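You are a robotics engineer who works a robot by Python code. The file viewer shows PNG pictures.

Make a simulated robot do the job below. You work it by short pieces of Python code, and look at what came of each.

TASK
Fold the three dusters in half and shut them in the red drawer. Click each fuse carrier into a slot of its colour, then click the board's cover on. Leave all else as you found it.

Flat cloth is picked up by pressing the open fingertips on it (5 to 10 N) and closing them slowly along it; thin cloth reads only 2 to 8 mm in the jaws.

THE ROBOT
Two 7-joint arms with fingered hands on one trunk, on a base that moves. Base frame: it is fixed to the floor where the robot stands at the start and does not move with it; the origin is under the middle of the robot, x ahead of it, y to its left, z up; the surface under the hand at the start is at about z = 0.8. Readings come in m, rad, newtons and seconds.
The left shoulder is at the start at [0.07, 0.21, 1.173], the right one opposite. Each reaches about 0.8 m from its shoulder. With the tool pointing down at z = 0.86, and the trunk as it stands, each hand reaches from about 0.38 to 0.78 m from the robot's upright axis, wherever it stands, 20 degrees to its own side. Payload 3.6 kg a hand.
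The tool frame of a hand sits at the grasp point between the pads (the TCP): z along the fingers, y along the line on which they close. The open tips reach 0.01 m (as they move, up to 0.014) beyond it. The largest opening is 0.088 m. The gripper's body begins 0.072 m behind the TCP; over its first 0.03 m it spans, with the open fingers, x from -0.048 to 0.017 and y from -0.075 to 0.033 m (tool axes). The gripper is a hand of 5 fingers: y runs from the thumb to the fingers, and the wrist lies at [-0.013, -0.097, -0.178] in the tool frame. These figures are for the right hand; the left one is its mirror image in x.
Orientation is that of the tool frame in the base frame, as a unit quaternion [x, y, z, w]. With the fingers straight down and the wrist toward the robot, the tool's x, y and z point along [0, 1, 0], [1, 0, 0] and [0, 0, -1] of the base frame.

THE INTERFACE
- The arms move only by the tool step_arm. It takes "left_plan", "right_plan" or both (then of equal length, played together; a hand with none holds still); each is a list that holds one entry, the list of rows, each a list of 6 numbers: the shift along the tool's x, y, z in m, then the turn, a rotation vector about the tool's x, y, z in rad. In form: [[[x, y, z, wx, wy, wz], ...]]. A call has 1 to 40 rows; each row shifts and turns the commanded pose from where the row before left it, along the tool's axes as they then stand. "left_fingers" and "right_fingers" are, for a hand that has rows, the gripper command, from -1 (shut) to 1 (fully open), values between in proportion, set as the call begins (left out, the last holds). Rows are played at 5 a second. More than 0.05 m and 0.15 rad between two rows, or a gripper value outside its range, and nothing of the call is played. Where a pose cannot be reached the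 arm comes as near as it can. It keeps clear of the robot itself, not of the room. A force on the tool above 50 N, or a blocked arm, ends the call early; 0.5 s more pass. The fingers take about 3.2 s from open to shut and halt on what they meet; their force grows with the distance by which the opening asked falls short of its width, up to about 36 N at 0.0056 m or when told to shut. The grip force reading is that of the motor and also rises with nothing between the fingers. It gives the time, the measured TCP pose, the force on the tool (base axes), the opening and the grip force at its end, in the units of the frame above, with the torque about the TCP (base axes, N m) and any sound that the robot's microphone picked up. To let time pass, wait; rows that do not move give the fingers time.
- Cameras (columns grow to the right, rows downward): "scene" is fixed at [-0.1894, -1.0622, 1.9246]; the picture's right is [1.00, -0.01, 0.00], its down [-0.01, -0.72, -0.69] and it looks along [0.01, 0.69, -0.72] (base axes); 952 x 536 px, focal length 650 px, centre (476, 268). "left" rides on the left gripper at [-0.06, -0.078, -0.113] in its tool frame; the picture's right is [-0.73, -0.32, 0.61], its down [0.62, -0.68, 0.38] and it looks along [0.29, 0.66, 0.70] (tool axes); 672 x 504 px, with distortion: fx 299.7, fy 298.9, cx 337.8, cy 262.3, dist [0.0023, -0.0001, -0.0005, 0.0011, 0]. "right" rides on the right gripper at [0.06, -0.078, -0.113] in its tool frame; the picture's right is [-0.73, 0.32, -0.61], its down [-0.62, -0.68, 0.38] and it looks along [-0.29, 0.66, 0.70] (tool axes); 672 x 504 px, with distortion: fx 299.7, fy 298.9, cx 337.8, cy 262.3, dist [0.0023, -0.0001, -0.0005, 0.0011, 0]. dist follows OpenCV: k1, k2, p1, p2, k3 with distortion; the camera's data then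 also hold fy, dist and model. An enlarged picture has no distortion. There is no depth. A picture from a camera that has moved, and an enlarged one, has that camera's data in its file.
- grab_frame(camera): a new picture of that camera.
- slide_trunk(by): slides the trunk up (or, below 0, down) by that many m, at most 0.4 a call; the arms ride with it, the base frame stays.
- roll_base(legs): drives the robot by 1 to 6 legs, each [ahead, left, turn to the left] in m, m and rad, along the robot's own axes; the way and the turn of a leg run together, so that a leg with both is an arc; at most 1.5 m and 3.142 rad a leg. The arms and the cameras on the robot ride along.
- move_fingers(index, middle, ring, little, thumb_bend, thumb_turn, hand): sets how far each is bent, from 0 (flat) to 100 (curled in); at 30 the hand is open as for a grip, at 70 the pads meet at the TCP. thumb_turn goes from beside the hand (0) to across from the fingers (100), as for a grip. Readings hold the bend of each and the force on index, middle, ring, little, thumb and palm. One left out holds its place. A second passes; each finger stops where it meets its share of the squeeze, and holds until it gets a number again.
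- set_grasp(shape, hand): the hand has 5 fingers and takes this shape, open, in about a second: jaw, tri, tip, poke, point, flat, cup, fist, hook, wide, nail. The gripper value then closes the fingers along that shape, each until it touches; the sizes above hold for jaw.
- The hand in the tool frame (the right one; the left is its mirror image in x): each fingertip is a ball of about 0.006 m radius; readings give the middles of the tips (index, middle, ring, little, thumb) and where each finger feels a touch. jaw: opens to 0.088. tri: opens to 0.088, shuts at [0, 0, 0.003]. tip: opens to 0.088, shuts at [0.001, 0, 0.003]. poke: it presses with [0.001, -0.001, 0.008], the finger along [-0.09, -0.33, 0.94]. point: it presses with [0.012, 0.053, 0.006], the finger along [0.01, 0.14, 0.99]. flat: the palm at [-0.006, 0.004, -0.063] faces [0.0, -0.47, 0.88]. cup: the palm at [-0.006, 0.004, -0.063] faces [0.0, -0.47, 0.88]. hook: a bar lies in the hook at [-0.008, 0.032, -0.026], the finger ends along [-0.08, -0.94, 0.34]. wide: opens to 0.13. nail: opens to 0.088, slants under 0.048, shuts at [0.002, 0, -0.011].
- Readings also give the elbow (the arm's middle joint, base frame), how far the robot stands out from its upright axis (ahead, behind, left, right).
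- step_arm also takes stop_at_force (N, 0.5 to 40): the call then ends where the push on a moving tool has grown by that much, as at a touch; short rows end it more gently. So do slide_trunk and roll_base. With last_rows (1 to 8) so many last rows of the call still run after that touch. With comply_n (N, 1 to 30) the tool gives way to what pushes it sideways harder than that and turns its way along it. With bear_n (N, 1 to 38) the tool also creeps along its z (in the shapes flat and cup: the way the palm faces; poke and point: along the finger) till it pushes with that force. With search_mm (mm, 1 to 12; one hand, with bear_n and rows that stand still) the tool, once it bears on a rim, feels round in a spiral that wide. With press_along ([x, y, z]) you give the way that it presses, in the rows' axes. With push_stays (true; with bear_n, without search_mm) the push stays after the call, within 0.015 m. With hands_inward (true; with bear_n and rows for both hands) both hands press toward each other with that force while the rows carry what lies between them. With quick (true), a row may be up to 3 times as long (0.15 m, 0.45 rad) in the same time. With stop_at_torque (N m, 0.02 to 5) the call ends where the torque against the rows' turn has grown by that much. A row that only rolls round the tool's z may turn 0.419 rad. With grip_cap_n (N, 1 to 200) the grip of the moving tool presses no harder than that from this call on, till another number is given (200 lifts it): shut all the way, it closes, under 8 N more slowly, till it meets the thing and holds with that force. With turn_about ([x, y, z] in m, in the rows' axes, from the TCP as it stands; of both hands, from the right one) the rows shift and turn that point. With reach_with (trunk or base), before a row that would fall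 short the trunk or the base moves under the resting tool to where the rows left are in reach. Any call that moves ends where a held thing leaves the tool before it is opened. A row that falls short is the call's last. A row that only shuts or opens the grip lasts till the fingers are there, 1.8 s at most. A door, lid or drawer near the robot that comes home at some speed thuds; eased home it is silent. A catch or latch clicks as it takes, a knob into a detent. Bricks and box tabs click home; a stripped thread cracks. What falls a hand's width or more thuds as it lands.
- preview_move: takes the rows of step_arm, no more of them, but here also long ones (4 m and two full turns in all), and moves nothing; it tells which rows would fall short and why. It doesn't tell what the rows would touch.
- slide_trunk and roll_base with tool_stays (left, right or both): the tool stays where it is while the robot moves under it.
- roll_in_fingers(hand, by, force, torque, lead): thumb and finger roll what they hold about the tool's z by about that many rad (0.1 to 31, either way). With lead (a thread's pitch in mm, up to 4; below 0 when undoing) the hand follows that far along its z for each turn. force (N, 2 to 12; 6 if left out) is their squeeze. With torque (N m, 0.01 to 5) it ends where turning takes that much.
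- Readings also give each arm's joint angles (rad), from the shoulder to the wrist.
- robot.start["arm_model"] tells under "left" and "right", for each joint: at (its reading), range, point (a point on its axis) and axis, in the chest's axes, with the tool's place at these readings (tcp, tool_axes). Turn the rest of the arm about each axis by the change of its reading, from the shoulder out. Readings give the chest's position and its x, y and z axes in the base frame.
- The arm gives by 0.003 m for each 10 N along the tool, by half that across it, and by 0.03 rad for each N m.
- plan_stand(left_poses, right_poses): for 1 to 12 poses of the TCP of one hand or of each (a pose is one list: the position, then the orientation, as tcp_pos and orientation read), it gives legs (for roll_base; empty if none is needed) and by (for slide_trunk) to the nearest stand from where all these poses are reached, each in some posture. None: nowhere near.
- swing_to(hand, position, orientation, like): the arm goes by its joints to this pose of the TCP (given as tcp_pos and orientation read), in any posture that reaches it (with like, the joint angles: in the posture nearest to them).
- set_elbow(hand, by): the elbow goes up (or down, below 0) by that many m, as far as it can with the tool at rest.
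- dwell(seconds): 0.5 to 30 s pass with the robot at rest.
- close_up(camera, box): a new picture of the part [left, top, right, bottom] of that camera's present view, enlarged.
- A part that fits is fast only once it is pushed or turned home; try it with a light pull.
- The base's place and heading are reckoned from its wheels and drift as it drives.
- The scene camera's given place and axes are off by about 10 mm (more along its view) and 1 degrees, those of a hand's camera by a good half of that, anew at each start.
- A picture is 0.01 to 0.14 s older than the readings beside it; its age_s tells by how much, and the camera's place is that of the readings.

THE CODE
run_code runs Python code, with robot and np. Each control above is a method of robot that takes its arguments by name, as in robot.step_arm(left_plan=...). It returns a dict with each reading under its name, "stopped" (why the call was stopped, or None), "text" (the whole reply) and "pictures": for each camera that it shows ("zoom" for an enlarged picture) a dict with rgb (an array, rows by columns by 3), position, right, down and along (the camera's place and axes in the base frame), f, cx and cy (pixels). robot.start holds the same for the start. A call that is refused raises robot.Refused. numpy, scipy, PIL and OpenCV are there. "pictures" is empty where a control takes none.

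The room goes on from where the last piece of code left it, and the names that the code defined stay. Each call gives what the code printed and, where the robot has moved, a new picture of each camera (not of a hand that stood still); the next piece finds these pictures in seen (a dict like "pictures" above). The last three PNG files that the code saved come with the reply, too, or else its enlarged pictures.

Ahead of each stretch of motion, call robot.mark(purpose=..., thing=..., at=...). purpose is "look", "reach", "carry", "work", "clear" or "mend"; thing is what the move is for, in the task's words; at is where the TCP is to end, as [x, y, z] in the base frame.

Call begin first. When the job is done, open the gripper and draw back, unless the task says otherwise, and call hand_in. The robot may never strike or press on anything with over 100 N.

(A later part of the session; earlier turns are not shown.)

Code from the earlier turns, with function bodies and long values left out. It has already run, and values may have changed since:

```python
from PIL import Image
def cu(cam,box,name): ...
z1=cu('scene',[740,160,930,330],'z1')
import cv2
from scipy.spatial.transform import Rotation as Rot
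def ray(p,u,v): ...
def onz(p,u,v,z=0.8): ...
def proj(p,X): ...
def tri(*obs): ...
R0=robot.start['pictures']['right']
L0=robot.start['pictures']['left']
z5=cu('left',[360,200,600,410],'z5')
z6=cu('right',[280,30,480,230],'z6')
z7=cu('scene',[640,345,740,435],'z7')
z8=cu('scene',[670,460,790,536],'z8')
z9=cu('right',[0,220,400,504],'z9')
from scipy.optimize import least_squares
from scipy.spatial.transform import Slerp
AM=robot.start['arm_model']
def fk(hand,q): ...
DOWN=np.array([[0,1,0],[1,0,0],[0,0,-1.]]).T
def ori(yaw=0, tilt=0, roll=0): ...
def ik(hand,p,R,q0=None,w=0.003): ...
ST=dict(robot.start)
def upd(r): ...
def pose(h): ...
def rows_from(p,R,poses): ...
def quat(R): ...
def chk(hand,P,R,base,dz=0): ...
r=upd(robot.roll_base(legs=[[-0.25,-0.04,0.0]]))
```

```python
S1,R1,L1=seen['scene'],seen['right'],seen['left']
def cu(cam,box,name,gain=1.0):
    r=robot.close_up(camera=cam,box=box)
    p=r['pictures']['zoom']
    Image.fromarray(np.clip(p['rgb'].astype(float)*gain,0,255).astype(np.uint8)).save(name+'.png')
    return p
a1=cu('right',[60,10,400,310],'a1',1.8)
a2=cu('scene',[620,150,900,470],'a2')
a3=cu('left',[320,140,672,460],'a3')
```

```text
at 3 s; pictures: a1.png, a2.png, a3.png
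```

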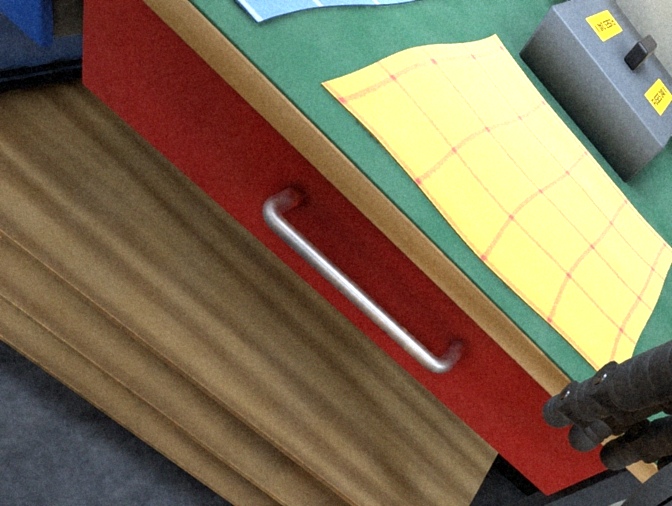

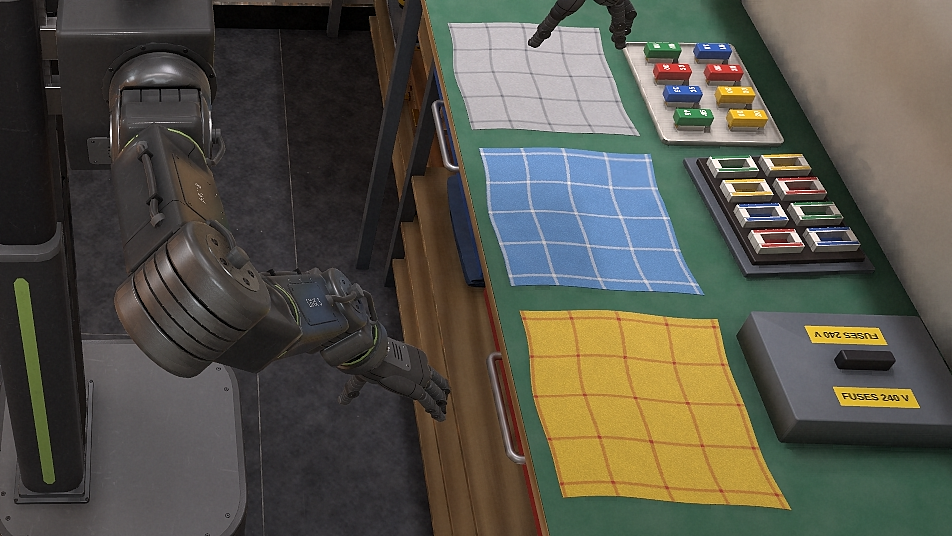

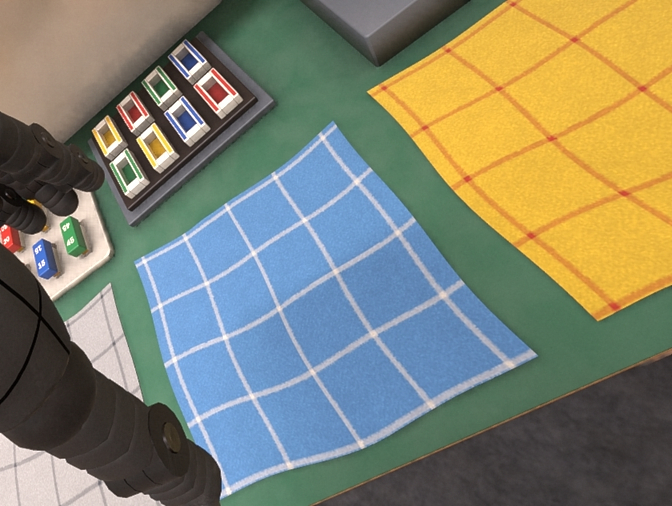

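```python
def strip(p): return {k:v for k,v in p.items() if k!='rgb'}
OBS=[]  # (pic, cam, epoch, name, u, v, sigma_px)
def add(p,cam,ep,d,s=1.5):
    for n,(u,v) in d.items(): OBS.append((strip(p),cam,ep,n,u,v,s))
def reddot(p,u,v,r=7):
    im=p['rgb'].astype(float)
    for _ in range(3):
        u0,v0=int(round(u)),int(round(v)); w=im[max(v0-r,0):v0+r+1,max(u0-r,0):u0+r+1]
        s=cv2.GaussianBlur(w[...,0]/(w[...,1]+5),(0,0),0.8); s=np.clip(s-(0.6*s.max()+0.4*np.median(s)),0,None)
        yy,xx=np.mgrid[max(v0-r,0):v0+r+1,max(u0-r,0):u0+r+1]
        u,v=(s*xx[:s.shape[0],:s.shape[1]]).sum()/s.sum(),(s*yy[:s.shape[0],:s.shape[1]]).sum()/s.sum()
    return u,v
add(a2,'scene',0,dict(Ynl=(520,311),Yfl=(719,319),Yfr=(791,509),Ynr=(562,497),Bnl=(480,148),Bfl=(652,154),Bfr=(703,294),Bnr=(512,285),Gnl=(449,23),Gfl=(599,28),Gfr=(640,135),Gnr=(472,128)))
add(a3,'left',1,dict(Bfl=(135,263),Bfr=(334,122),Bnr=(537,355),Yfl=(368,92),Ynl=(598,321),Gfr=(110,283),Pnr=(275,104),Pnl=(132,223)))
add(a1,'right',1,dict(Ynl=(321,83),Yfl=(496,34),Bnr=(258,22),Dl=(82,85),Dr=(545,494)))
add(a1,'right',1,dict(Hl=(270,208),Hr=(438,366)),3)
add(z7,'scene',0,dict(Hl=(398,108),Hr=(470,468)),6)
add(z8,'scene',0,dict(Dr=(370,389)),3)
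add(R0,'right',0,dict(Bfr=(235,75)),1); add(z6,'right',0,dict(Yfl=(59,193)))
add(R1,'right',1,dict(Yfr=(432,161)),1)
add(L0,'left',0,dict(Bfr=(665,336),Bfl=(437,436),Gfr=(412,453)),1)
add(z5,'left',0,dict(Pnr=(579,242),Pnl=(216,476)))
add(z1,'scene',0,dict(Pnr=(561,483),Pnl=(446,268)),2)
for p,cam,ep,d,r in [(z9,'right',0,dict(y00=(35,101),y01=(216,229),y02=(356,349),y03=(491,420),y04=(601,486),y11=(329,97),y12=(437,198),y13=(542,269),y21=(413,16),y22=(504,103),y23=(591,174),y32=(557,39)),9),
   (a2,'scene',0,dict(y01=(531,355),y02=(538,393),y03=(552,437),y04=(565,487),y11=(577,355),y12=(588,393),y13=(600,437),y21=(626,357),y22=(641,396),y23=(653,438),y32=(688,401)),5),
   (a1,'right',1,dict(y00=(343,101),y01=(418,181),y02=(484,258),y03=(550,320),y11=(454,150),y12=(511,217),y13=(569,274),y21=(487,129),y22=(541,191),y23=(593,246)),4),
   (a3,'left',1,dict(y00=(615,306),y10=(531,236),y20=(467,179),y11=(624,193),y21=(552,138),y22=(642,88),y31=(499,89),y32=(575,39)),6)]:
    add(p,cam,ep,{n:reddot(p,*q,r) for n,q in d.items()},1.0)
CAL={'scene':np.zeros(6),'left':np.zeros(6),'right':np.zeros(6)}; EP={0:np.zeros(3),1:np.zeros(3)}; EPC={0:np.zeros(2),1:np.array([-0.25,-0.04])}
def fix(p,cam,ep=None,cal=None,eps=None):
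    c=(cal or CAL)[cam]; M=np.array([p['right'],p['down'],p['along']]).T
    U,_,Vt=np.linalg.svd(M); M=U@Vt
    pos=p['position']+M@c[:3]; M=M@Rot.from_rotvec(c[3:]).as_matrix()
    if ep and cam!='scene':
        e=(eps or EP)[ep]; Rz=Rot.from_euler('z',e[2]).as_matrix(); c0=np.r_[EPC[ep],0]
        pos=Rz@(pos-c0)+c0+np.r_[e[:2],0]; M=Rz@M
    q=dict(p); q.update(position=pos,right=M[:,0],down=M[:,1],along=M[:,2]); return q
PT={}
def ba(extra=None,epsig=(0.004,0.004,0.005),verbose=True):
    names=sorted({o[3] for o in OBS}); eps=[e for e in EP if e]
    for n in names:
        if n not in PT:
            ob=[(fix(o[0],o[1],o[2]),o[4],o[5]) for o in OBS if o[3]==n]
            PT[n]=tri(*ob)[0] if len(ob)>1 else onz(*ob[0],0.805)
    x0=np.r_[CAL['scene'],CAL['left'],CAL['right'],np.concatenate([EP[e] for e in eps]),ZT[0],np.concatenate([PT[n] for n in names])]
    k=18+3*len(eps)
    def un(x):
        ee={e:x[18+3*i:21+3*i] for i,e in enumerate(eps)}; ee[0]=np.zeros(3)
        return {'scene':x[:6],'left':x[6:12],'right':x[12:18]},ee,x[k],{n:x[k+1+3*i:k+4+3*i] for i,n in enumerate(names)}
    def f(x):
        cal,ee,zt,P=un(x); res=[]; cache={}
        for p,cam,ep,n,u,v,s in OBS:
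            key=(cam,ep,tuple(p['position']),p['f'],p['cx'],p['cy'])
            if key not in cache: cache[key]=fix(p,cam,ep,cal,ee)
            res+=list((proj(cache[key],P[n])-[u,v])/s)
        res+=list(cal['scene']/[.008,.008,.015,.012,.012,.012])+list(cal['left']/([.004]*3+[.007]*3))+list(cal['right']/([.004]*3+[.007]*3))
        for e in eps: res+=list(ee[e]/np.array(epsig))
        res+=[(P[n][2]-zt)/0.0015 for n in names if n[0] in 'YBGy']+[(zt-0.803)/0.01]
        if extra: res+=list(extra(P,zt))
        return np.array(res)
    s=least_squares(f,x0,loss='soft_l1',x_scale=0.01)
    cal,ee,zt,P=un(s.x); CAL.update(cal); EP.update(ee); ZT[0]=zt; PT.update(P)
    res=f(s.x)[:2*len(OBS)].reshape(-1,2)
    if verbose:
        print('rms',np.sqrt((res**2).mean()),'zt',zt); print(CAL,EP)
        for o,e in zip(OBS,res):
            if np.abs(e).max()>2.5: print('  out',o[1],o[2],o[3],e)
ZT=[0.803]
ba(extra=lambda P,zt:[(P['Dl'][2]-P['Dr'][2])/0.001,(P['Hl'][2]-P['Hr'][2])/0.001])
for n in sorted(PT): print(n,PT[n])
```

```text
rms 0.32238869664149744 zt 0.8060776041067267
{'scene': array([-0.0012,  0.0009, -0.0102, -0.0003, -0.0011,  0.0042]), 'left': array([ 0.0029, -0.0015,  0.0047,  0.0002, -0.007 , -0.0002]), 'right': array([-0.0009, -0.001 , -0.0071,  0.0032,  0.0111, -0.0009])} {0: array([0., 0., 0.]), 1: array([ 0.0012, -0.0016, -0.0007])}
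Bfl [0.5551 0.0907 0.806 ]
Bfr [ 0.5372 -0.175   0.8065]
Bnl [0.3054 0.1079 0.8061]
Bnr [ 0.2889 -0.1569  0.806 ]
Dl [ 0.3106 -0.0404  0.6458]
Dr [ 0.2901 -0.5284  0.6458]
Gfl [0.569  0.3965 0.8061]
Gfr [0.5521 0.133  0.8063]
Gnl [0.32   0.4144 0.8061]
Gnr [0.3029 0.1522 0.8061]
Hl [ 0.2723 -0.2052  0.7152]
Hr [ 0.2625 -0.3605  0.7152]
Pnl [0.5962 0.0718 0.8137]
Pnr [ 0.602  -0.1466  0.8125]
Yfl [ 0.5414 -0.2167  0.8066]
Yfr [ 0.5251 -0.4833  0.8059]
Ynl [ 0.2896 -0.1981  0.8058]
Ynr [ 0.273  -0.4647  0.8061]
y00 [ 0.2923 -0.2109  0.806 ]
y01 [ 0.2873 -0.271   0.8062]
y02 [ 0.277  -0.3303  0.8064]
y03 [ 0.2781 -0.3895  0.8065]
y04 [ 0.2769 -0.4482  0.8066]
y10 [ 0.3535 -0.2113  0.8061]
y11 [ 0.3459 -0.2698  0.8055]
y12 [ 0.3373 -0.3282  0.8058]
y13 [ 0.338  -0.3873  0.8059]
y20 [ 0.4145 -0.2135  0.8061]
y21 [ 0.404  -0.2732  0.8056]
y22 [ 0.3978 -0.3334  0.8058]
y23 [ 0.3972 -0.3941  0.8059]
y31 [ 0.4626 -0.283   0.8061]
y32 [ 0.4584 -0.3421  0.8063]
at 3 s; pictures: none, as the robot has not moved
```

```python
def dense(p,R,wps,blend=0.04):
    # polyline with rounded corners; returns dense positions, rotations and path length measure
    P=[np.array(p,float)]+[np.array(w[0],float) for w in wps]; Q=[R]+[w[1] for w in wps]
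    seg=[max(np.linalg.norm(P[i+1]-P[i]),Rot.from_matrix(Q[i].T@Q[i+1]).magnitude()/3.0,1e-5) for i in range(len(P)-1)]
    s=np.r_[0,np.cumsum(seg)]; sl=Slerp(s,Rot.from_matrix(np.array(Q))); PA=np.array(P)
    lin=lambda t:np.array([np.interp(t,s,PA[:,k]) for k in range(3)])
    def at(t):
        t=min(max(t,0),s[-1])
        for i in range(1,len(P)-1):
            b=min(blend,seg[i-1]/2,seg[i]/2)
            if b>0 and abs(t-s[i])<b:
                u=(t-s[i]+b)/(2*b); A,B=lin(s[i]-b),lin(s[i]+b)
                return (1-u)**2*A+2*u*(1-u)*PA[i]+u*u*B, sl(t).as_matrix()
        return lin(t),sl(t).as_matrix()
    return at,s[-1]
def prof(n,ramp=2,endramp=None):
    e=ramp if endramp is None else endramp
    w=np.array([min(1,(i+1)/(ramp+1),(n-i)/(e+1)) for i in range(n)]); return np.cumsum(w)/w.sum(),w.max()/w.sum()
def plan(targets,v=0.04,blend=0.04,ramp=2,endramp=None,n=None,hold=0):
    D={h:dense(*pose(h),w,blend) for h,w in targets.items()}
    L=max(d[1] for d in D.values())
    if n is None:
        n=1
        while prof(n,ramp,endramp)[1]*L>v: n+=1
    u=prof(n,ramp,endramp)[0]
    return {h+'_plan':[rows_from(*pose(h),[D[h][0](x*D[h][1]) for x in u])+[[0.0]*6]*hold] for h in targets}
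def brief(r,hs=('left','right')):
    print('t',r['t'],'stopped:',r['stopped'])
    for h in hs:
        if h+'_tcp_pos' in r: print(' ',h,r[h+'_tcp_pos'],r[h+'_orientation'],'F',r[h+'_contact_force'],'T',r[h+'_torque'],'open',r[h+'_opening'],'grip',r[h+'_grip_force'],'ff',r.get(h+'_finger forces'),'q',r.get(h+'_joint angles'))
    known=('t:','left_','right_','trunk travel','robot x','stands out','chest ')
    for l in r['text'].split('\n'):
        if not l.startswith(known) or 'mean' in l: print('  #',l)
def go(targets,v=0.04,blend=0.04,ramp=2,endramp=None,n=None,hold=0,**kw):
    r=upd(robot.step_arm(**plan(targets,v,blend,ramp,endramp,n,hold),**kw)); brief(r,list(targets)); return r
def pv(targets,v=0.045,blend=0.04):
    r=robot.preview_move(**plan(targets,v,blend,0)); print(r['text']); return r
def gv(opening): return float(np.clip(opening/0.088*2-1,-1,1))
TY=-3.5
ex=np.array([np.cos(np.radians(TY)),np.sin(np.radians(TY)),0]); ey=np.array([-ex[1],ex[0],0]); ez=np.array([0,0,1.])
Hc=(PT['Hl']+PT['Hr'])/2-np.r_[EP[1][:2],0]
for tilt in (60,70):
    Rh=ori(TY,tilt); G=Hc+0.007*Rh[:,2]+0.008*ey
    pv({'right':[(G-0.06*ex,Rh),(G,Rh),(G-0.33*ex,Rh)]})
```

```text
every row is in reach
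right fingertips at the last pose, as now bent (base frame): [[-0.032, -0.249, 0.754], [-0.031, -0.263, 0.754], [-0.035, -0.277, 0.756], [-0.05, -0.289, 0.762], [-0.082, -0.251, 0.669]]
every row is in reach
right fingertips at the last pose, as now bent (base frame): [[-0.038, -0.249, 0.759], [-0.038, -0.263, 0.76], [-0.042, -0.277, 0.761], [-0.058, -0.289, 0.764], [-0.073, -0.252, 0.666]]
at 3 s; pictures: scene
```

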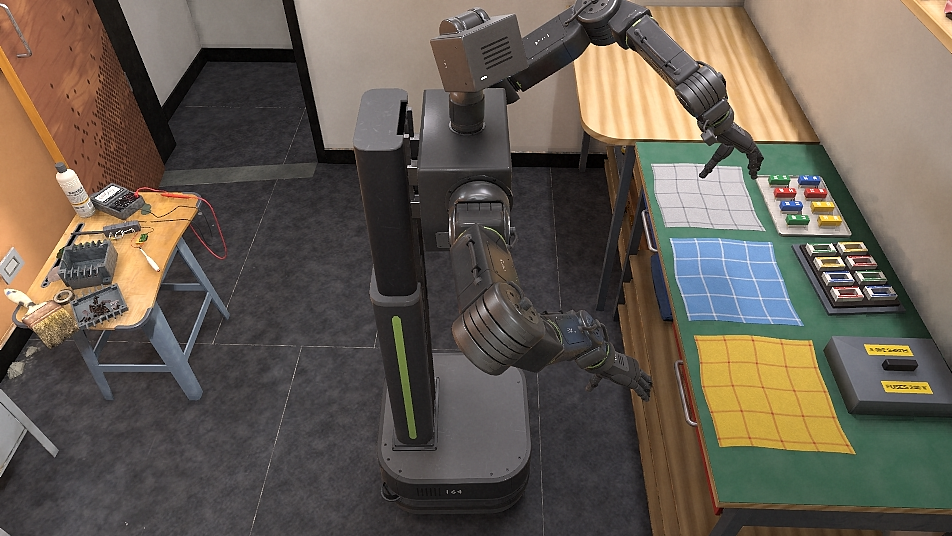

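```python
Rh=ori(TY,70); G=Hc+0.007*Rh[:,2]+0.008*ey
robot.mark(purpose='reach',thing='red drawer handle',at=[float(x) for x in G])
r=go({'right':[(G-0.05*ex,Rh)]},v=0.042,right_fingers=gv(0.04))
print(r['right_fingertips'])
def mk(p,pts,name,gain=1.0,col=(0,255,255)):
    im=np.clip(p['rgb'].astype(float)*gain,0,255).astype(np.uint8).copy()
    for X in pts:
        u,v=proj(p,X); cv2.drawMarker(im,(int(round(u)),int(round(v))),col,cv2.MARKER_CROSS,9,1)
    Image.fromarray(im).save(name+'.png')
p=fix(r['pictures']['right'],'right',1)
mk(p,[PT['Hl']+(PT['Hr']-PT['Hl'])*t for t in np.linspace(0,1,6)],'b1',1.8)
```

```text
t 6.2 stopped: None
  right [0.2218, -0.2704, 0.7142] [0.598, 0.561, 0.393, 0.416] F [0.4, -0.7, 2.8] T [0.0, 0.36, 0.13] open 0.0391 grip 0.0 ff [0.1, 0.1, 0.0, 0.0, 0.0, 0.0] q [0.11, 0.552, -1.038, 1.187, -1.843, -1.271, 2.573]
  # right joints allow a turn about the tool's z of: [1.047, -2.793]
[[0.0046, 0.0258, 0.0025], [-0.0089, 0.0253, 0.0024], [-0.0225, 0.0261, 0.0005], [-0.0354, 0.028, -0.0099], [0.0003, -0.0252, 0.0031]]
Traceback (most recent call last):
  File "code11", line 11, in <module>
    p=fix(r['pictures']['right'],'right',1)
          ~~~~~~~~~~~~~^^^^^^^^^
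KeyError: 'right'
at 6 s; pictures: scene, right
```

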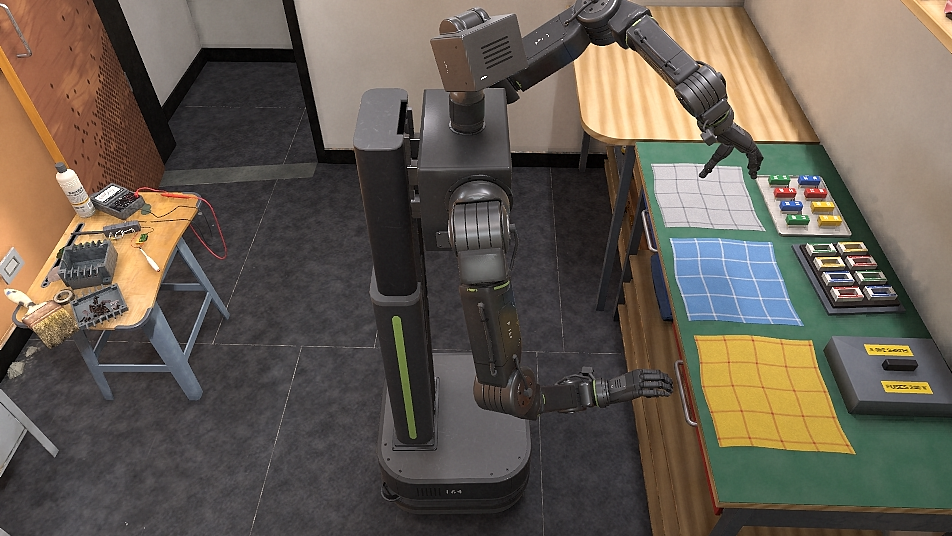

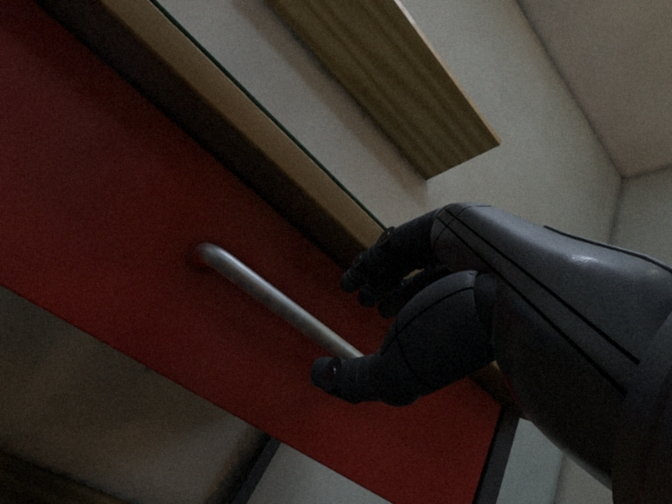

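```python
R2=seen['right']; p=fix(R2,'right',1)
P0,Q0=pose('right')
mk(p,[PT['Hl']+(PT['Hr']-PT['Hl'])*t for t in np.linspace(0,1,6)]+[PT['Dl'],PT['Dr']]+[P0+np.r_[EP[1][:2],0]+Q0@np.array(t) for t in ST['right_fingertips']],'b1',2.0)
```

```text
at 6 s; pictures: b1.png
```

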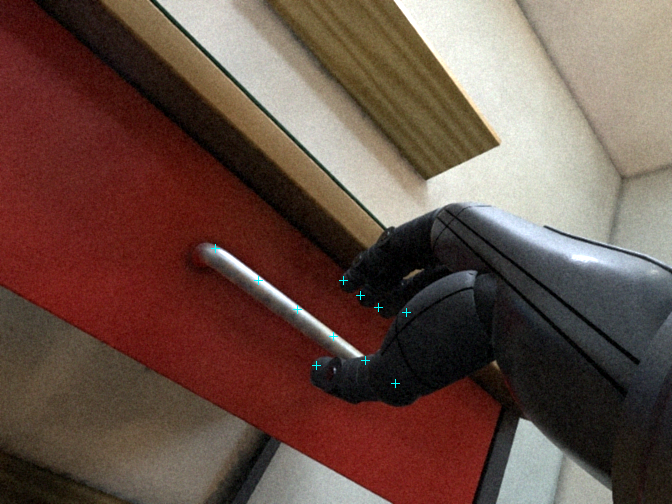

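```python
add(R2,'right',1,dict(Hl=(209,252)),3)
r=go({'right':[(G,Rh)]},v=0.015,ramp=1,stop_at_force=8)
if r['stopped'] is None:
    r=upd(robot.step_arm(right_plan=[[[0]*6]],right_fingers=-1)); brief(r,['right']); print(r['right_fingertips']); print(r['text'][-600:])
```

```text
t 8.9 stopped: None
  right [0.2734, -0.2734, 0.713] [0.596, 0.562, 0.391, 0.419] F [-0.5, -0.7, 2.4] T [0.0, 0.33, 0.12] open 0.0391 grip 0.0 ff [0.0, 0.0, 0.1, 0.0, 0.0, 0.1] q [0.209, 0.463, -0.979, 1.012, -1.901, -1.183, 2.655]
  # right joints allow a turn about the tool's z of: [0.873, -4.014]
t 11.5 stopped: None
  right [0.2756, -0.274, 0.7115] [0.593, 0.564, 0.388, 0.423] F [4.7, -0.9, 2.3] T [-0.38, 0.25, 0.07] open 0.0 grip 35.8 ff [20.1, 5.9, 4.3, 9.7, 39.7, 0.1] q [0.215, 0.459, -0.983, 1.0, -1.906, -1.185, 2.651]
  # left_mean force: [0.46, 0.23, -0.17]
  # right_mean force: [0.54, -0.64, 2.48]
  # right joints allow a turn about the tool's z of: [0.873, -4.014]
[[0.0052, 0.0, 0.0032], [-0.0112, 0.0006, 0.0015], [-0.0221, 0.002, 0.0009], [-0.0361, 0.0032, -0.0094], [0.0005, -0.0117, 0.002]]
-0.0117, 0.002]]
right_touch: [[0.0052, 0.0006, -0.0046], [-0.0104, -0.0013, -0.0016], [-0.0218, -0.0007, -0.0034], [-0.0361, 0.0005, -0.0089], [0.0009, -0.0094, -0.0055]]
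right_joint angles: [0.215, 0.459, -0.983, 1.0, -1.906, -1.185, 2.651]
right_elbow: [-0.105, -0.364, 0.898]
right joints allow a turn about the tool's z of: [0.873, -4.014]
trunk travel left (down, up): [-0.709, 0.231]
robot x, y, heading: [-0.253, -0.0417, 0.003]
stands out: [0.63, 0.27, 0.32, 0.4]
chest position: [-0.2474, -0.0408, 1.1733]
chest axes: [[1.0, 0.0003, -0.0039], [-0.0003, 1.0, 0.0009], [0.0039, -0.0009, 1.0]]
at 12 s; pictures: scene, right
```

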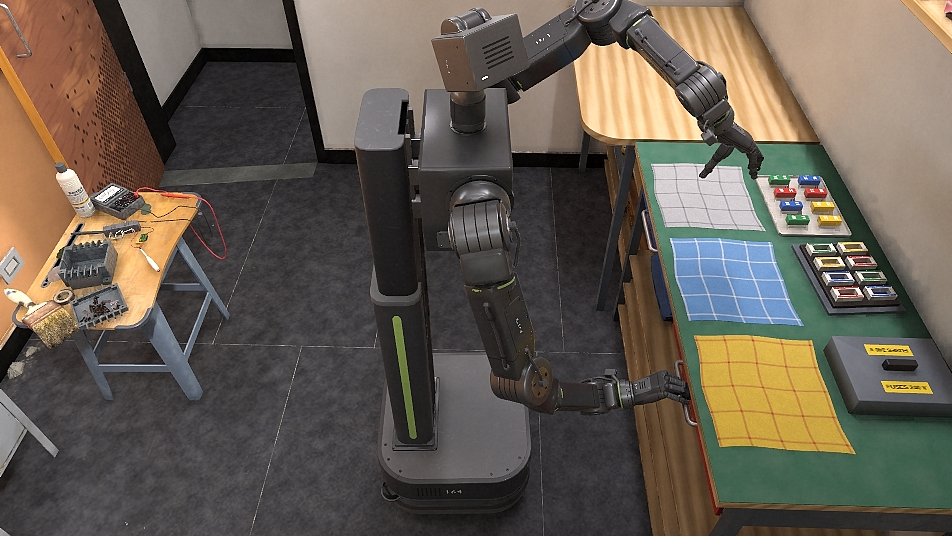

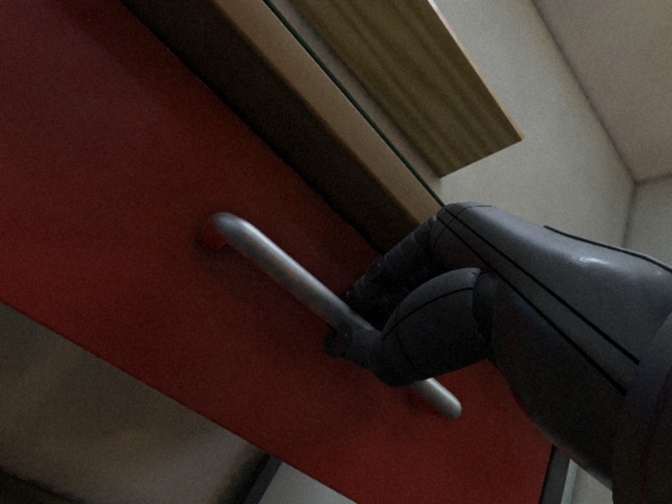

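```python
P0,Q0=pose('right'); Hgrip=P0.copy()
robot.mark(purpose='work',thing='red drawer',at=[float(x) for x in P0-0.28*ex])
r=go({'right':[(P0-0.18*ex,Q0)]},v=0.018,ramp=3,endramp=1,comply_n=8)
```

```text
t 14.7 stopped: None
  right [0.0978, -0.2652, 0.7112] [0.594, 0.564, 0.388, 0.422] F [9.2, -7.3, 2.6] T [-0.3, 0.27, 0.17] open 0.0 grip 35.8 ff [21.0, 6.0, 4.5, 8.4, 38.4, 0.0] q [-0.188, 0.621, -0.998, 1.384, -1.969, -1.429, 2.491]
  # right joints allow a turn about the tool's z of: [0.873, -1.745]
at 15 s; pictures: scene, right
```

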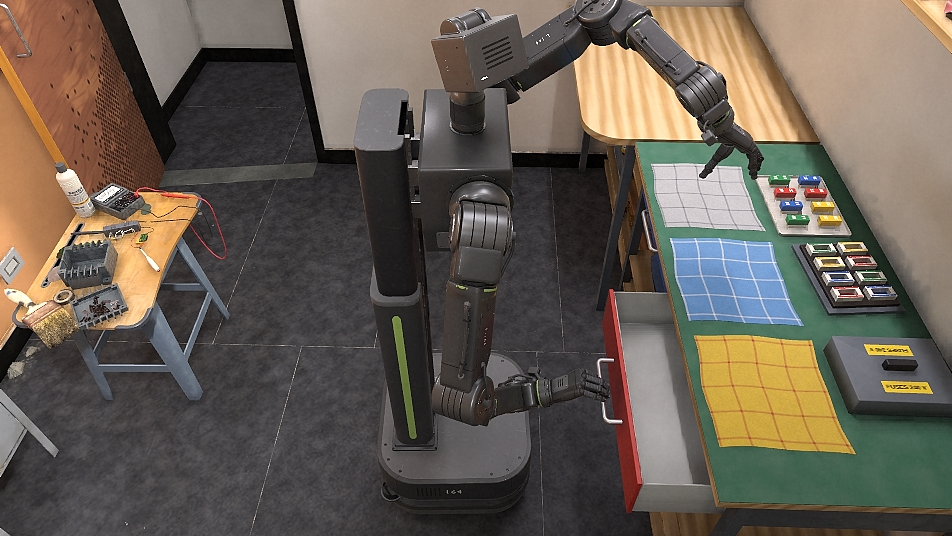

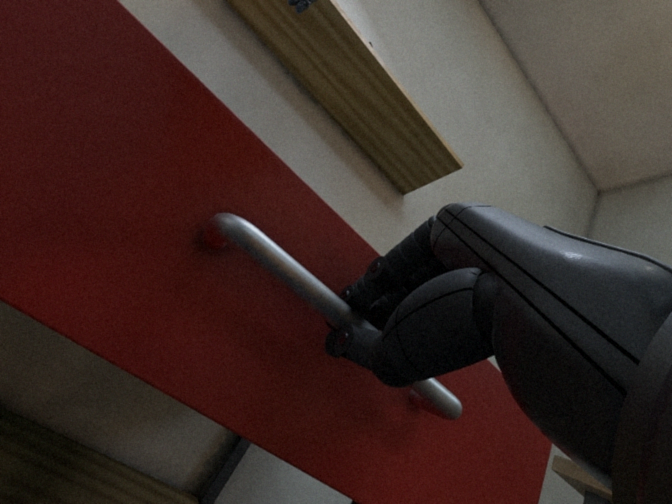

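```python
P0,Q0=pose('right')
dd=np.array([np.cos(np.radians(-2.4)),np.sin(np.radians(-2.4)),0])
T=P0-0.135*dd+np.array([0,-0.001,0])
r=robot.preview_move(**plan({'right':[(T,Q0)]},0.01,0.04,0)); print(r['text'])
if 'every row is in reach' in r['text']:
    r=go({'right':[(T,Q0)]},v=0.01,ramp=0,endramp=1,comply_n=8,stop_at_force=14)
    print(np.linalg.norm(pose('right')[0]-Hgrip))
```

```text
every row is in reach
right fingertips at the last pose, as now bent (base frame): [[-0.039, -0.253, 0.712], [-0.041, -0.269, 0.713], [-0.043, -0.282, 0.714], [-0.052, -0.294, 0.719], [-0.044, -0.258, 0.702]]
t 20.6 stopped: None
  right [-0.0368, -0.2592, 0.7114] [0.594, 0.563, 0.389, 0.422] F [9.6, -3.6, 2.3] T [-0.31, 0.23, 0.21] open 0.0 grip 35.8 ff [20.6, 6.0, 4.4, 7.9, 38.7, 0.0] q [-0.684, 0.417, -0.543, 1.398, -2.47, -1.429, 2.69]
  # right joints allow a turn about the tool's z of: [0.349, -2.793]
0.31275039568320295
at 21 s; pictures: scene, right
```

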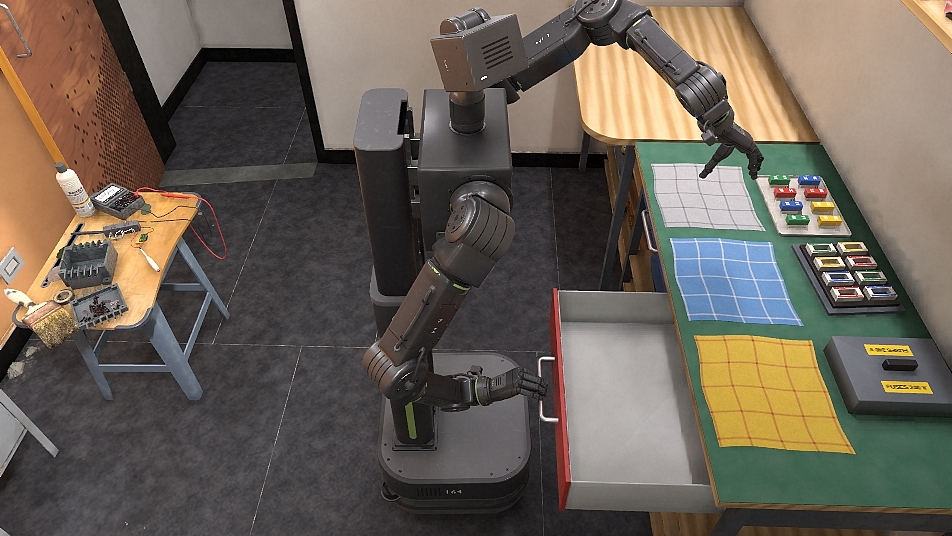

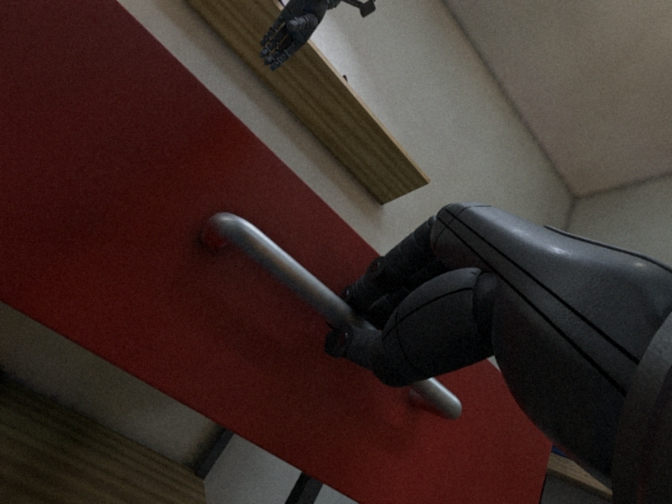

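```python
c1=cu('scene',[530,270,760,530],'c1')
A3=fix(a3,'left',1); A2=fix(a2,'scene')
zt=ZT[0]
bl=[onz(A3,*q,zt) for q in [(166,364),(226,337),(279,308),(336,271),(397,232),(415,219)]]
print('blue mid line',np.array(bl))
print('blue mid (scene)',np.array([onz(A2,*q,zt) for q in [(563,148),(567,183),(576,213),(588,246),(600,279),(606,290)]]))
Bc=np.mean([PT[n] for n in ('Bnl','Bfl','Bfr','Bnr')],0); print(Bc)
off=np.r_[EP[1][:2],0]
def onmid(line,y):
    line=np.array(line); o=np.argsort(line[:,1]); return np.array([np.interp(y,line[o,1],line[o,0]),y,zt])
bL=onmid(bl,Bc[1]+0.095)-off; bR=onmid(bl,Bc[1]-0.095)-off
print(bL,bR)
P0,Q0=pose('right'); Rd=ori(TY,0)
wR=[(P0-0.03*ex,Q0),(P0-0.03*ex+[0,0,0.13],ori(TY,45)),(np.array([0.22,-0.19,0.89]),ori(TY,12)),(bR+[0,0,0.03],Rd)]
wL=[(bL+[0,0,0.03],Rd)]
pv({'right':wR,'left':wL})
```

```text
blue mid line [[ 0.4291  0.1056  0.8061]
 [ 0.4174  0.0339  0.8061]
 [ 0.4121 -0.0255  0.8061]
 [ 0.4112 -0.0866  0.8061]
 [ 0.4099 -0.1462  0.8061]
 [ 0.4106 -0.1637  0.8061]]
blue mid (scene) [[ 0.4293  0.106   0.8061]
 [ 0.4152  0.0326  0.8061]
 [ 0.4116 -0.0268  0.8061]
 [ 0.4107 -0.0888  0.8061]
 [ 0.4099 -0.1474  0.8061]
 [ 0.4123 -0.1662  0.8061]]
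[ 0.4216 -0.0333  0.8062]
[0.4207 0.0632 0.8061] [ 0.4091 -0.1268  0.8061]
right hand would fall short: row 6, 7, 8, 9, 10, 11, 12, 13, 14, 15, 16 (row 6: joint 4 at its end (1 is at the shoulder); short by 0.016 m and 0.035 rad; another posture of the arm reaches the last pose; with reach_with the robot looks for a place from which the rows are in reach)
left fingertips at the last pose, as now bent (base frame): [[0.468, 0.056, 0.835], [0.47, 0.07, 0.834], [0.471, 0.084, 0.837], [0.469, 0.097, 0.853], [0.369, 0.067, 0.835]]
right fingertips at the last pose, as now bent (base frame): [[0.405, -0.121, 0.836], [0.404, -0.137, 0.838], [0.404, -0.15, 0.839], [0.405, -0.163, 0.849], [0.394, -0.125, 0.837]]
at 21 s; pictures: scene, c1.png
```

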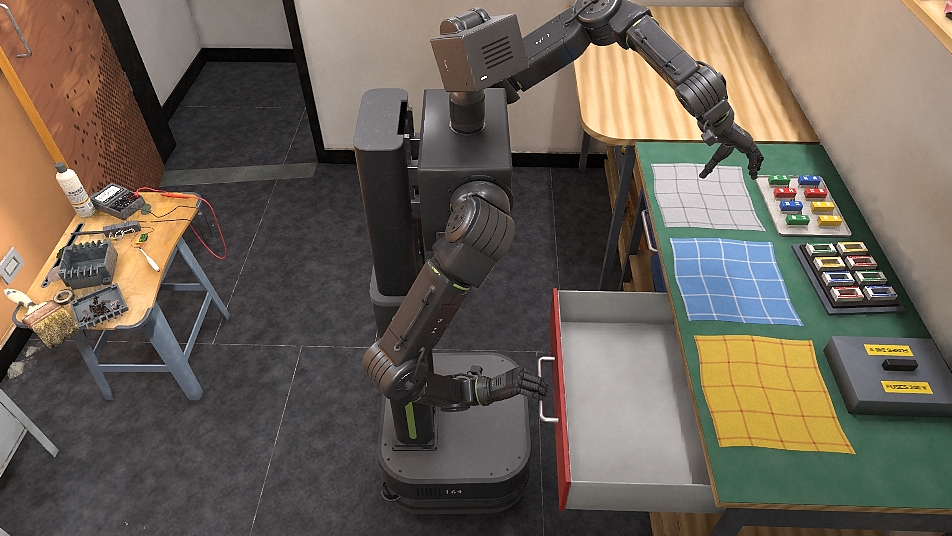

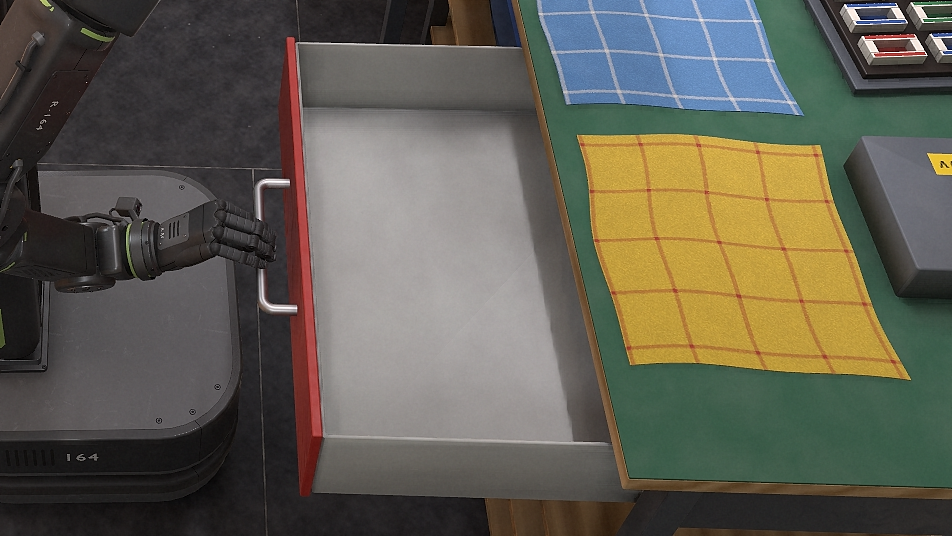

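```python
C1=fix(c1,'scene')
for z in (0.775,0.765,0.755): print(z,[onz(C1,*q,z) for q in [(298,43),(324,435),(520,47),(608,443),(290,38)]])
for z in (0.645,0.655,0.665): print(z,[onz(C1,*q,z) for q in [(304,107),(535,111),(314,492),(303,494)]])
for name,wR in dict(
 a=[(P0-0.025*ex,Q0),(P0-0.025*ex+[0,0,0.10],ori(TY,45)),(np.array([0.10,-0.23,0.84]),ori(TY,30)),(np.array([0.25,-0.18,0.86]),ori(TY,12)),(bR+[0,0,0.03],Rd)],
 b=[(P0-0.025*ex,Q0),(P0-0.025*ex+[0,-0.04,0.10],ori(TY,55)),(np.array([0.10,-0.27,0.84]),ori(TY,45)),(np.array([0.28,-0.18,0.87]),ori(TY,20)),(bR+[0,0,0.03],Rd)],
 c=[(P0-0.025*ex,Q0),(P0-0.025*ex+[0,0,0.11],ori(TY,60)),(np.array([0.12,-0.24,0.85]),ori(TY,50)),(np.array([0.3,-0.17,0.87]),ori(TY,25)),(bR+[0,0,0.03],Rd)]).items():
    r=robot.preview_move(**plan({'right':wR,'left':wL},0.04,0.03,0)); print(name,r['text'].split('\n')[0])
```

```text
0.775 [array([ 0.014 , -0.0364,  0.775 ]), array([-0.01  , -0.5145,  0.775 ]), array([ 0.269 , -0.0464,  0.775 ]), array([ 0.2459, -0.5255,  0.775 ]), array([ 0.0055, -0.0285,  0.775 ])]
0.765 [array([ 0.0158, -0.0274,  0.765 ]), array([-0.0084, -0.5097,  0.765 ]), array([ 0.273 , -0.0375,  0.765 ]), array([ 0.2497, -0.5208,  0.765 ]), array([ 0.0072, -0.0195,  0.765 ])]
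0.755 [array([ 0.0176, -0.0185,  0.755 ]), array([-0.0069, -0.5049,  0.755 ]), array([ 0.277 , -0.0287,  0.755 ]), array([ 0.2535, -0.5161,  0.755 ]), array([ 0.0089, -0.0105,  0.755 ])]
0.645 [array([ 0.0339, -0.026 ,  0.645 ]), array([ 0.3166, -0.0364,  0.645 ]), array([-0.0061, -0.5108,  0.645 ]), array([-0.0171, -0.5127,  0.645 ])]
0.655 [array([ 0.0321, -0.0341,  0.655 ]), array([ 0.3127, -0.0444,  0.655 ]), array([-0.0076, -0.5152,  0.655 ]), array([-0.0185, -0.517 ,  0.655 ])]
0.665 [array([ 0.0304, -0.0422,  0.665 ]), array([ 0.3087, -0.0525,  0.665 ]), array([-0.009 , -0.5195,  0.665 ]), array([-0.0198, -0.5214,  0.665 ])]
a every row is in reach
b every row is in reach
c every row is in reach
at 21 s; pictures: scene
```

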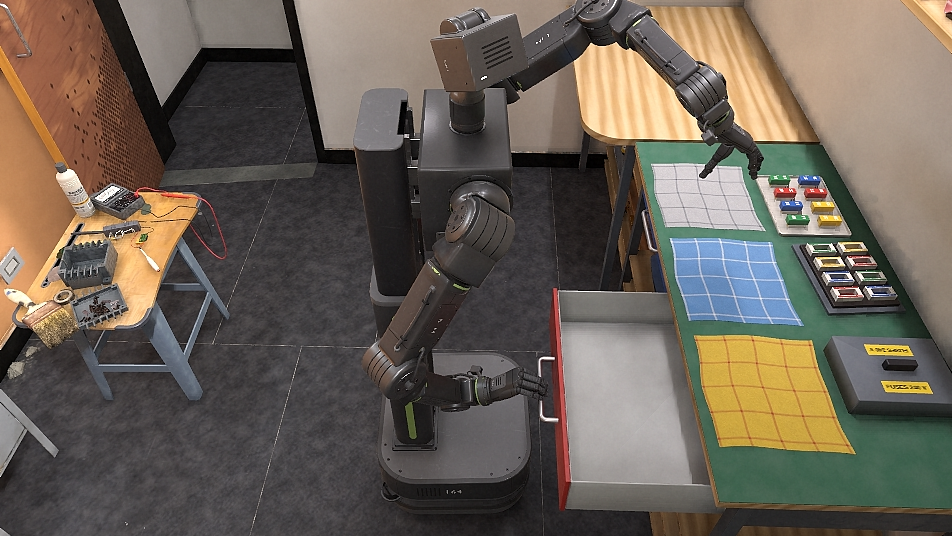

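```python
Z6=[0.0]*6
wR=[(P0-0.027*ex,Q0),(P0-0.027*ex+[0,0,0.112],ori(TY,48)),(np.array([0.10,-0.23,0.85]),ori(TY,32)),(np.array([0.25,-0.18,0.865]),ori(TY,12)),(bR+[0,0,0.032],Rd)]
pr=plan({'right':wR},0.038,0.025)['right_plan'][0]; pr=[Z6]*4+pr
pl=plan({'left':[(bL+[0,0,0.032],Rd)]},n=len(pr))['left_plan'][0]
r=robot.preview_move(right_plan=[pr],left_plan=[pl]); print(len(pr),r['text'].split('\n')[0])
if 'every row is in reach' in r['text']:
    robot.mark(purpose='reach',thing='blue duster',at=[float(x) for x in bR+[0,0,0.01]])
    r=upd(robot.step_arm(right_plan=[pr],left_plan=[pl],right_fingers=gv(0.06),left_fingers=gv(0.06))); brief(r)
```

```text
24 every row is in reach
t 27.9 stopped: None
  left [0.4197, 0.0639, 0.8392] [0.729, 0.685, 0.001, -0.001] F [0.3, 0.3, 0.3] T [-0.03, 0.05, -0.03] open 0.0631 grip 0.0 ff [0.0, 0.0, 0.1, 0.0, 0.0, 0.1] q [1.566, 0.316, -2.131, 1.157, 1.114, -0.665, 1.19]
  right [0.404, -0.1255, 0.8415] [0.728, 0.685, 0.003, -0.002] F [0.1, 0.7, 0.5] T [-0.08, 0.05, -0.04] open 0.0608 grip 0.0 ff [0.1, 0.1, 0.0, 0.0, 0.0, 0.0] q [0.737, 0.065, -0.51, 1.239, 0.073, -1.299, 0.538]
  # left joints allow a turn about the tool's z of: [0.349, -1.047]
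  # right joints allow a turn about the tool's z of: [0.349, -1.396]
at 28 s; pictures: scene, right, left
```

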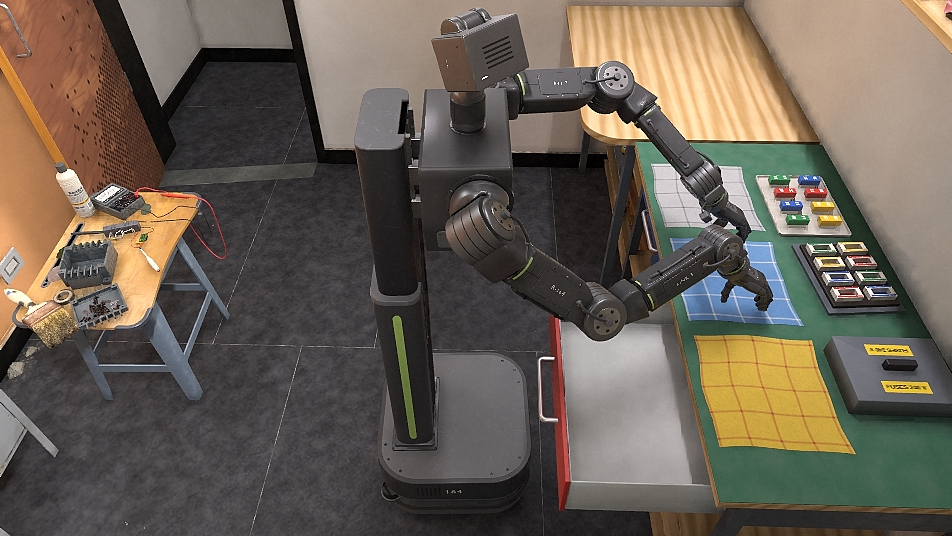

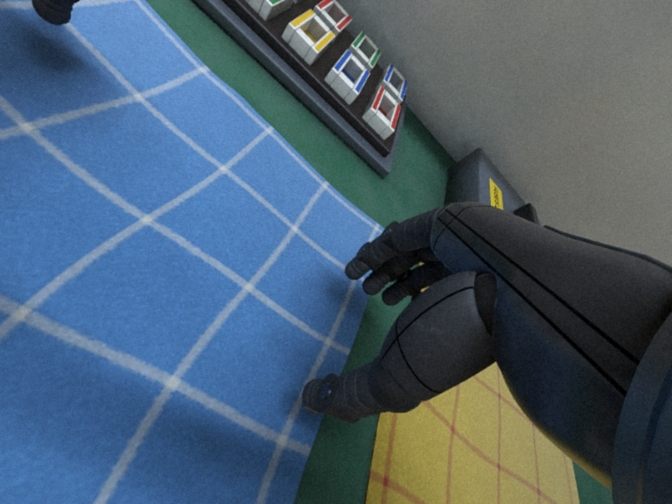

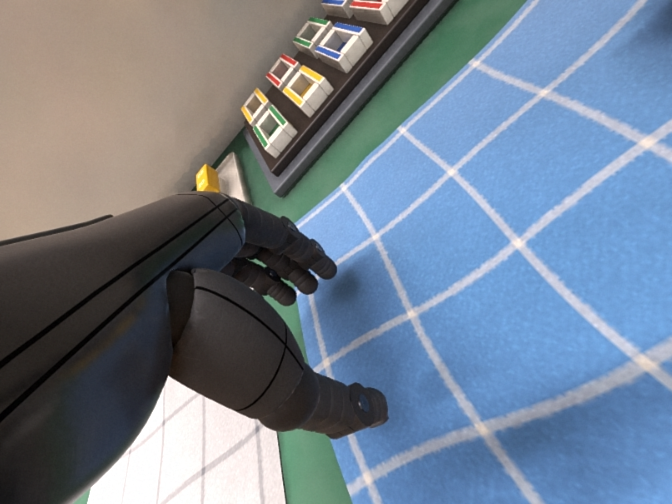

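```python
R3,L3=seen['right'],seen['left']
add(R3,'right',1,dict(b21=(27,127),b22=(146,220),b23=(250,288),b24=(329,342),b12=(21,313),b13=(173,383),b14=(283,442),b31=(138,96),b32=(224,169),b33=(294,228),Pnr=(388,172)),1.5)
add(L3,'left',1,dict(b20=(328,361),b21=(411,315),b22=(518,243),b23=(648,141),b10=(367,478),b11=(479,425),b12=(646,363),b31=(375,237),b32=(452,172),b33=(543,93),Pnl=(277,192)),1.5)
add(a3,'left',1,dict(b21=(226,337),b22=(279,308),b23=(336,271),b24=(397,232),b11=(253,397),b12=(312,372),b13=(373,333),b14=(444,295),b31=(208,283),b32=(251,253),b33=(304,222)),1.5)
ex0=lambda P,zt:[(P['Dl'][2]-P['Dr'][2])/0.001,(P['Hl'][2]-P['Hr'][2])/0.001]+[(P[n][2]-zt)/0.0015 for n in P if n[0]=='b']
ba(extra=ex0)
for n in sorted(PT):
    if n[0] in 'bBP': print(n,PT[n])
```

```text
rms 0.37883824447492237 zt 0.8037143400606263
{'scene': array([-0.0055,  0.0017, -0.0155,  0.0007,  0.0009,  0.0063]), 'left': array([ 0.0018, -0.0047,  0.0072, -0.0009, -0.0052,  0.0034]), 'right': array([-0.0016, -0.0007, -0.0057,  0.0019,  0.0122,  0.002 ])} {0: array([0., 0., 0.]), 1: array([-0.0004, -0.0007, -0.0012])}
Bfl [0.5587 0.0918 0.8037]
Bfr [ 0.5399 -0.1753  0.804 ]
Bnl [0.3076 0.1104 0.8037]
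Bnr [ 0.2901 -0.1562  0.8037]
Pnl [0.5997 0.0721 0.8126]
Pnr [ 0.6049 -0.1469  0.812 ]
b10 [0.3695 0.0992 0.8037]
b11 [0.3631 0.04   0.8034]
b12 [ 0.3531 -0.0191  0.804 ]
b13 [ 0.3541 -0.0787  0.8038]
b14 [ 0.3513 -0.1391  0.8039]
b20 [0.4308 0.0951 0.8037]
b21 [0.4202 0.0363 0.8034]
b22 [ 0.4137 -0.0244  0.8037]
b23 [ 0.4132 -0.0864  0.8038]
b24 [ 0.4116 -0.1464  0.804 ]
b31 [0.4785 0.0263 0.804 ]
b32 [ 0.4749 -0.0333  0.8039]
b33 [ 0.4705 -0.0916  0.8045]
at 28 s; pictures: none, as the robot has not moved
```

```python
zt=ZT[0]; off=np.r_[EP[1][:2],0]
line=[PT['b2%d'%j] for j in range(5)]
bL=onmid(line,0.063)-off; bR=onmid(line,-0.127)-off; print(bL,bR)
r=go({'right':[(bR+[0,0,0.014],Rd)],'left':[(bL+[0,0,0.014],Rd)]},v=0.012,ramp=1)
robot.mark(purpose='work',thing='blue duster',at=[float(x) for x in bR+[0,0,0.008]])
r=upd(robot.step_arm(right_plan=[[Z6]*5],left_plan=[[Z6]*5],bear_n=7)); brief(r)
```

```text
[0.4254 0.0637 0.8037] [ 0.4125 -0.1263  0.8037]
t 29.3 stopped: None
  right [0.4126, -0.1265, 0.8177] [0.728, 0.686, 0.001, -0.001] F [0.6, 0.4, 0.4] T [-0.03, 0.09, 0.0] open 0.0608 grip 0.1 ff [0.0, 0.0, 0.1, 0.1, 0.1, 0.0] q [0.787, 0.113, -0.646, 1.129, 0.157, -1.197, 0.623]
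  left [0.4259, 0.0636, 0.8183] [0.729, 0.685, 0.0, -0.001] F [0.3, -0.3, 0.0] T [0.02, 0.02, 0.02] open 0.0631 grip 0.1 ff [0.0, 0.0, 0.0, 0.1, 0.0, 0.1] q [1.51, 0.279, -2.133, 1.063, 1.124, -0.627, 1.159]
  # left joints allow a turn about the tool's z of: [0.175, -1.047]
  # right joints allow a turn about the tool's z of: [0.873, -1.222]
t 31.0 stopped: None
  left [0.4271, 0.063, 0.8099] [0.728, 0.685, 0.002, 0.002] F [2.9, 0.4, 9.1] T [-0.09, -0.15, -0.01] open 0.0357 grip 5.6 ff [0.0, 0.0, 0.1, 0.0, 0.0, 0.0] q [1.482, 0.264, -2.128, 1.021, 1.117, -0.607, 1.152]
  right [0.4125, -0.1263, 0.8102] [0.728, 0.685, 0.002, 0.0] F [-0.6, -0.4, 7.8] T [-0.19, -0.11, -0.12] open 0.0608 grip 0.1 ff [0.1, 0.1, 0.1, 0.0, 0.0, 0.0] q [0.785, 0.105, -0.648, 1.096, 0.148, -1.168, 0.627]
  # left_mean force: [0.38, 0.15, 3.67]
  # right_mean force: [0.77, 0.18, 3.58]
  # left joints allow a turn about the tool's z of: [0.175, -0.873]
  # right joints allow a turn about the tool's z of: [0.873, -1.222]
at 31 s; pictures: scene, right, left
```

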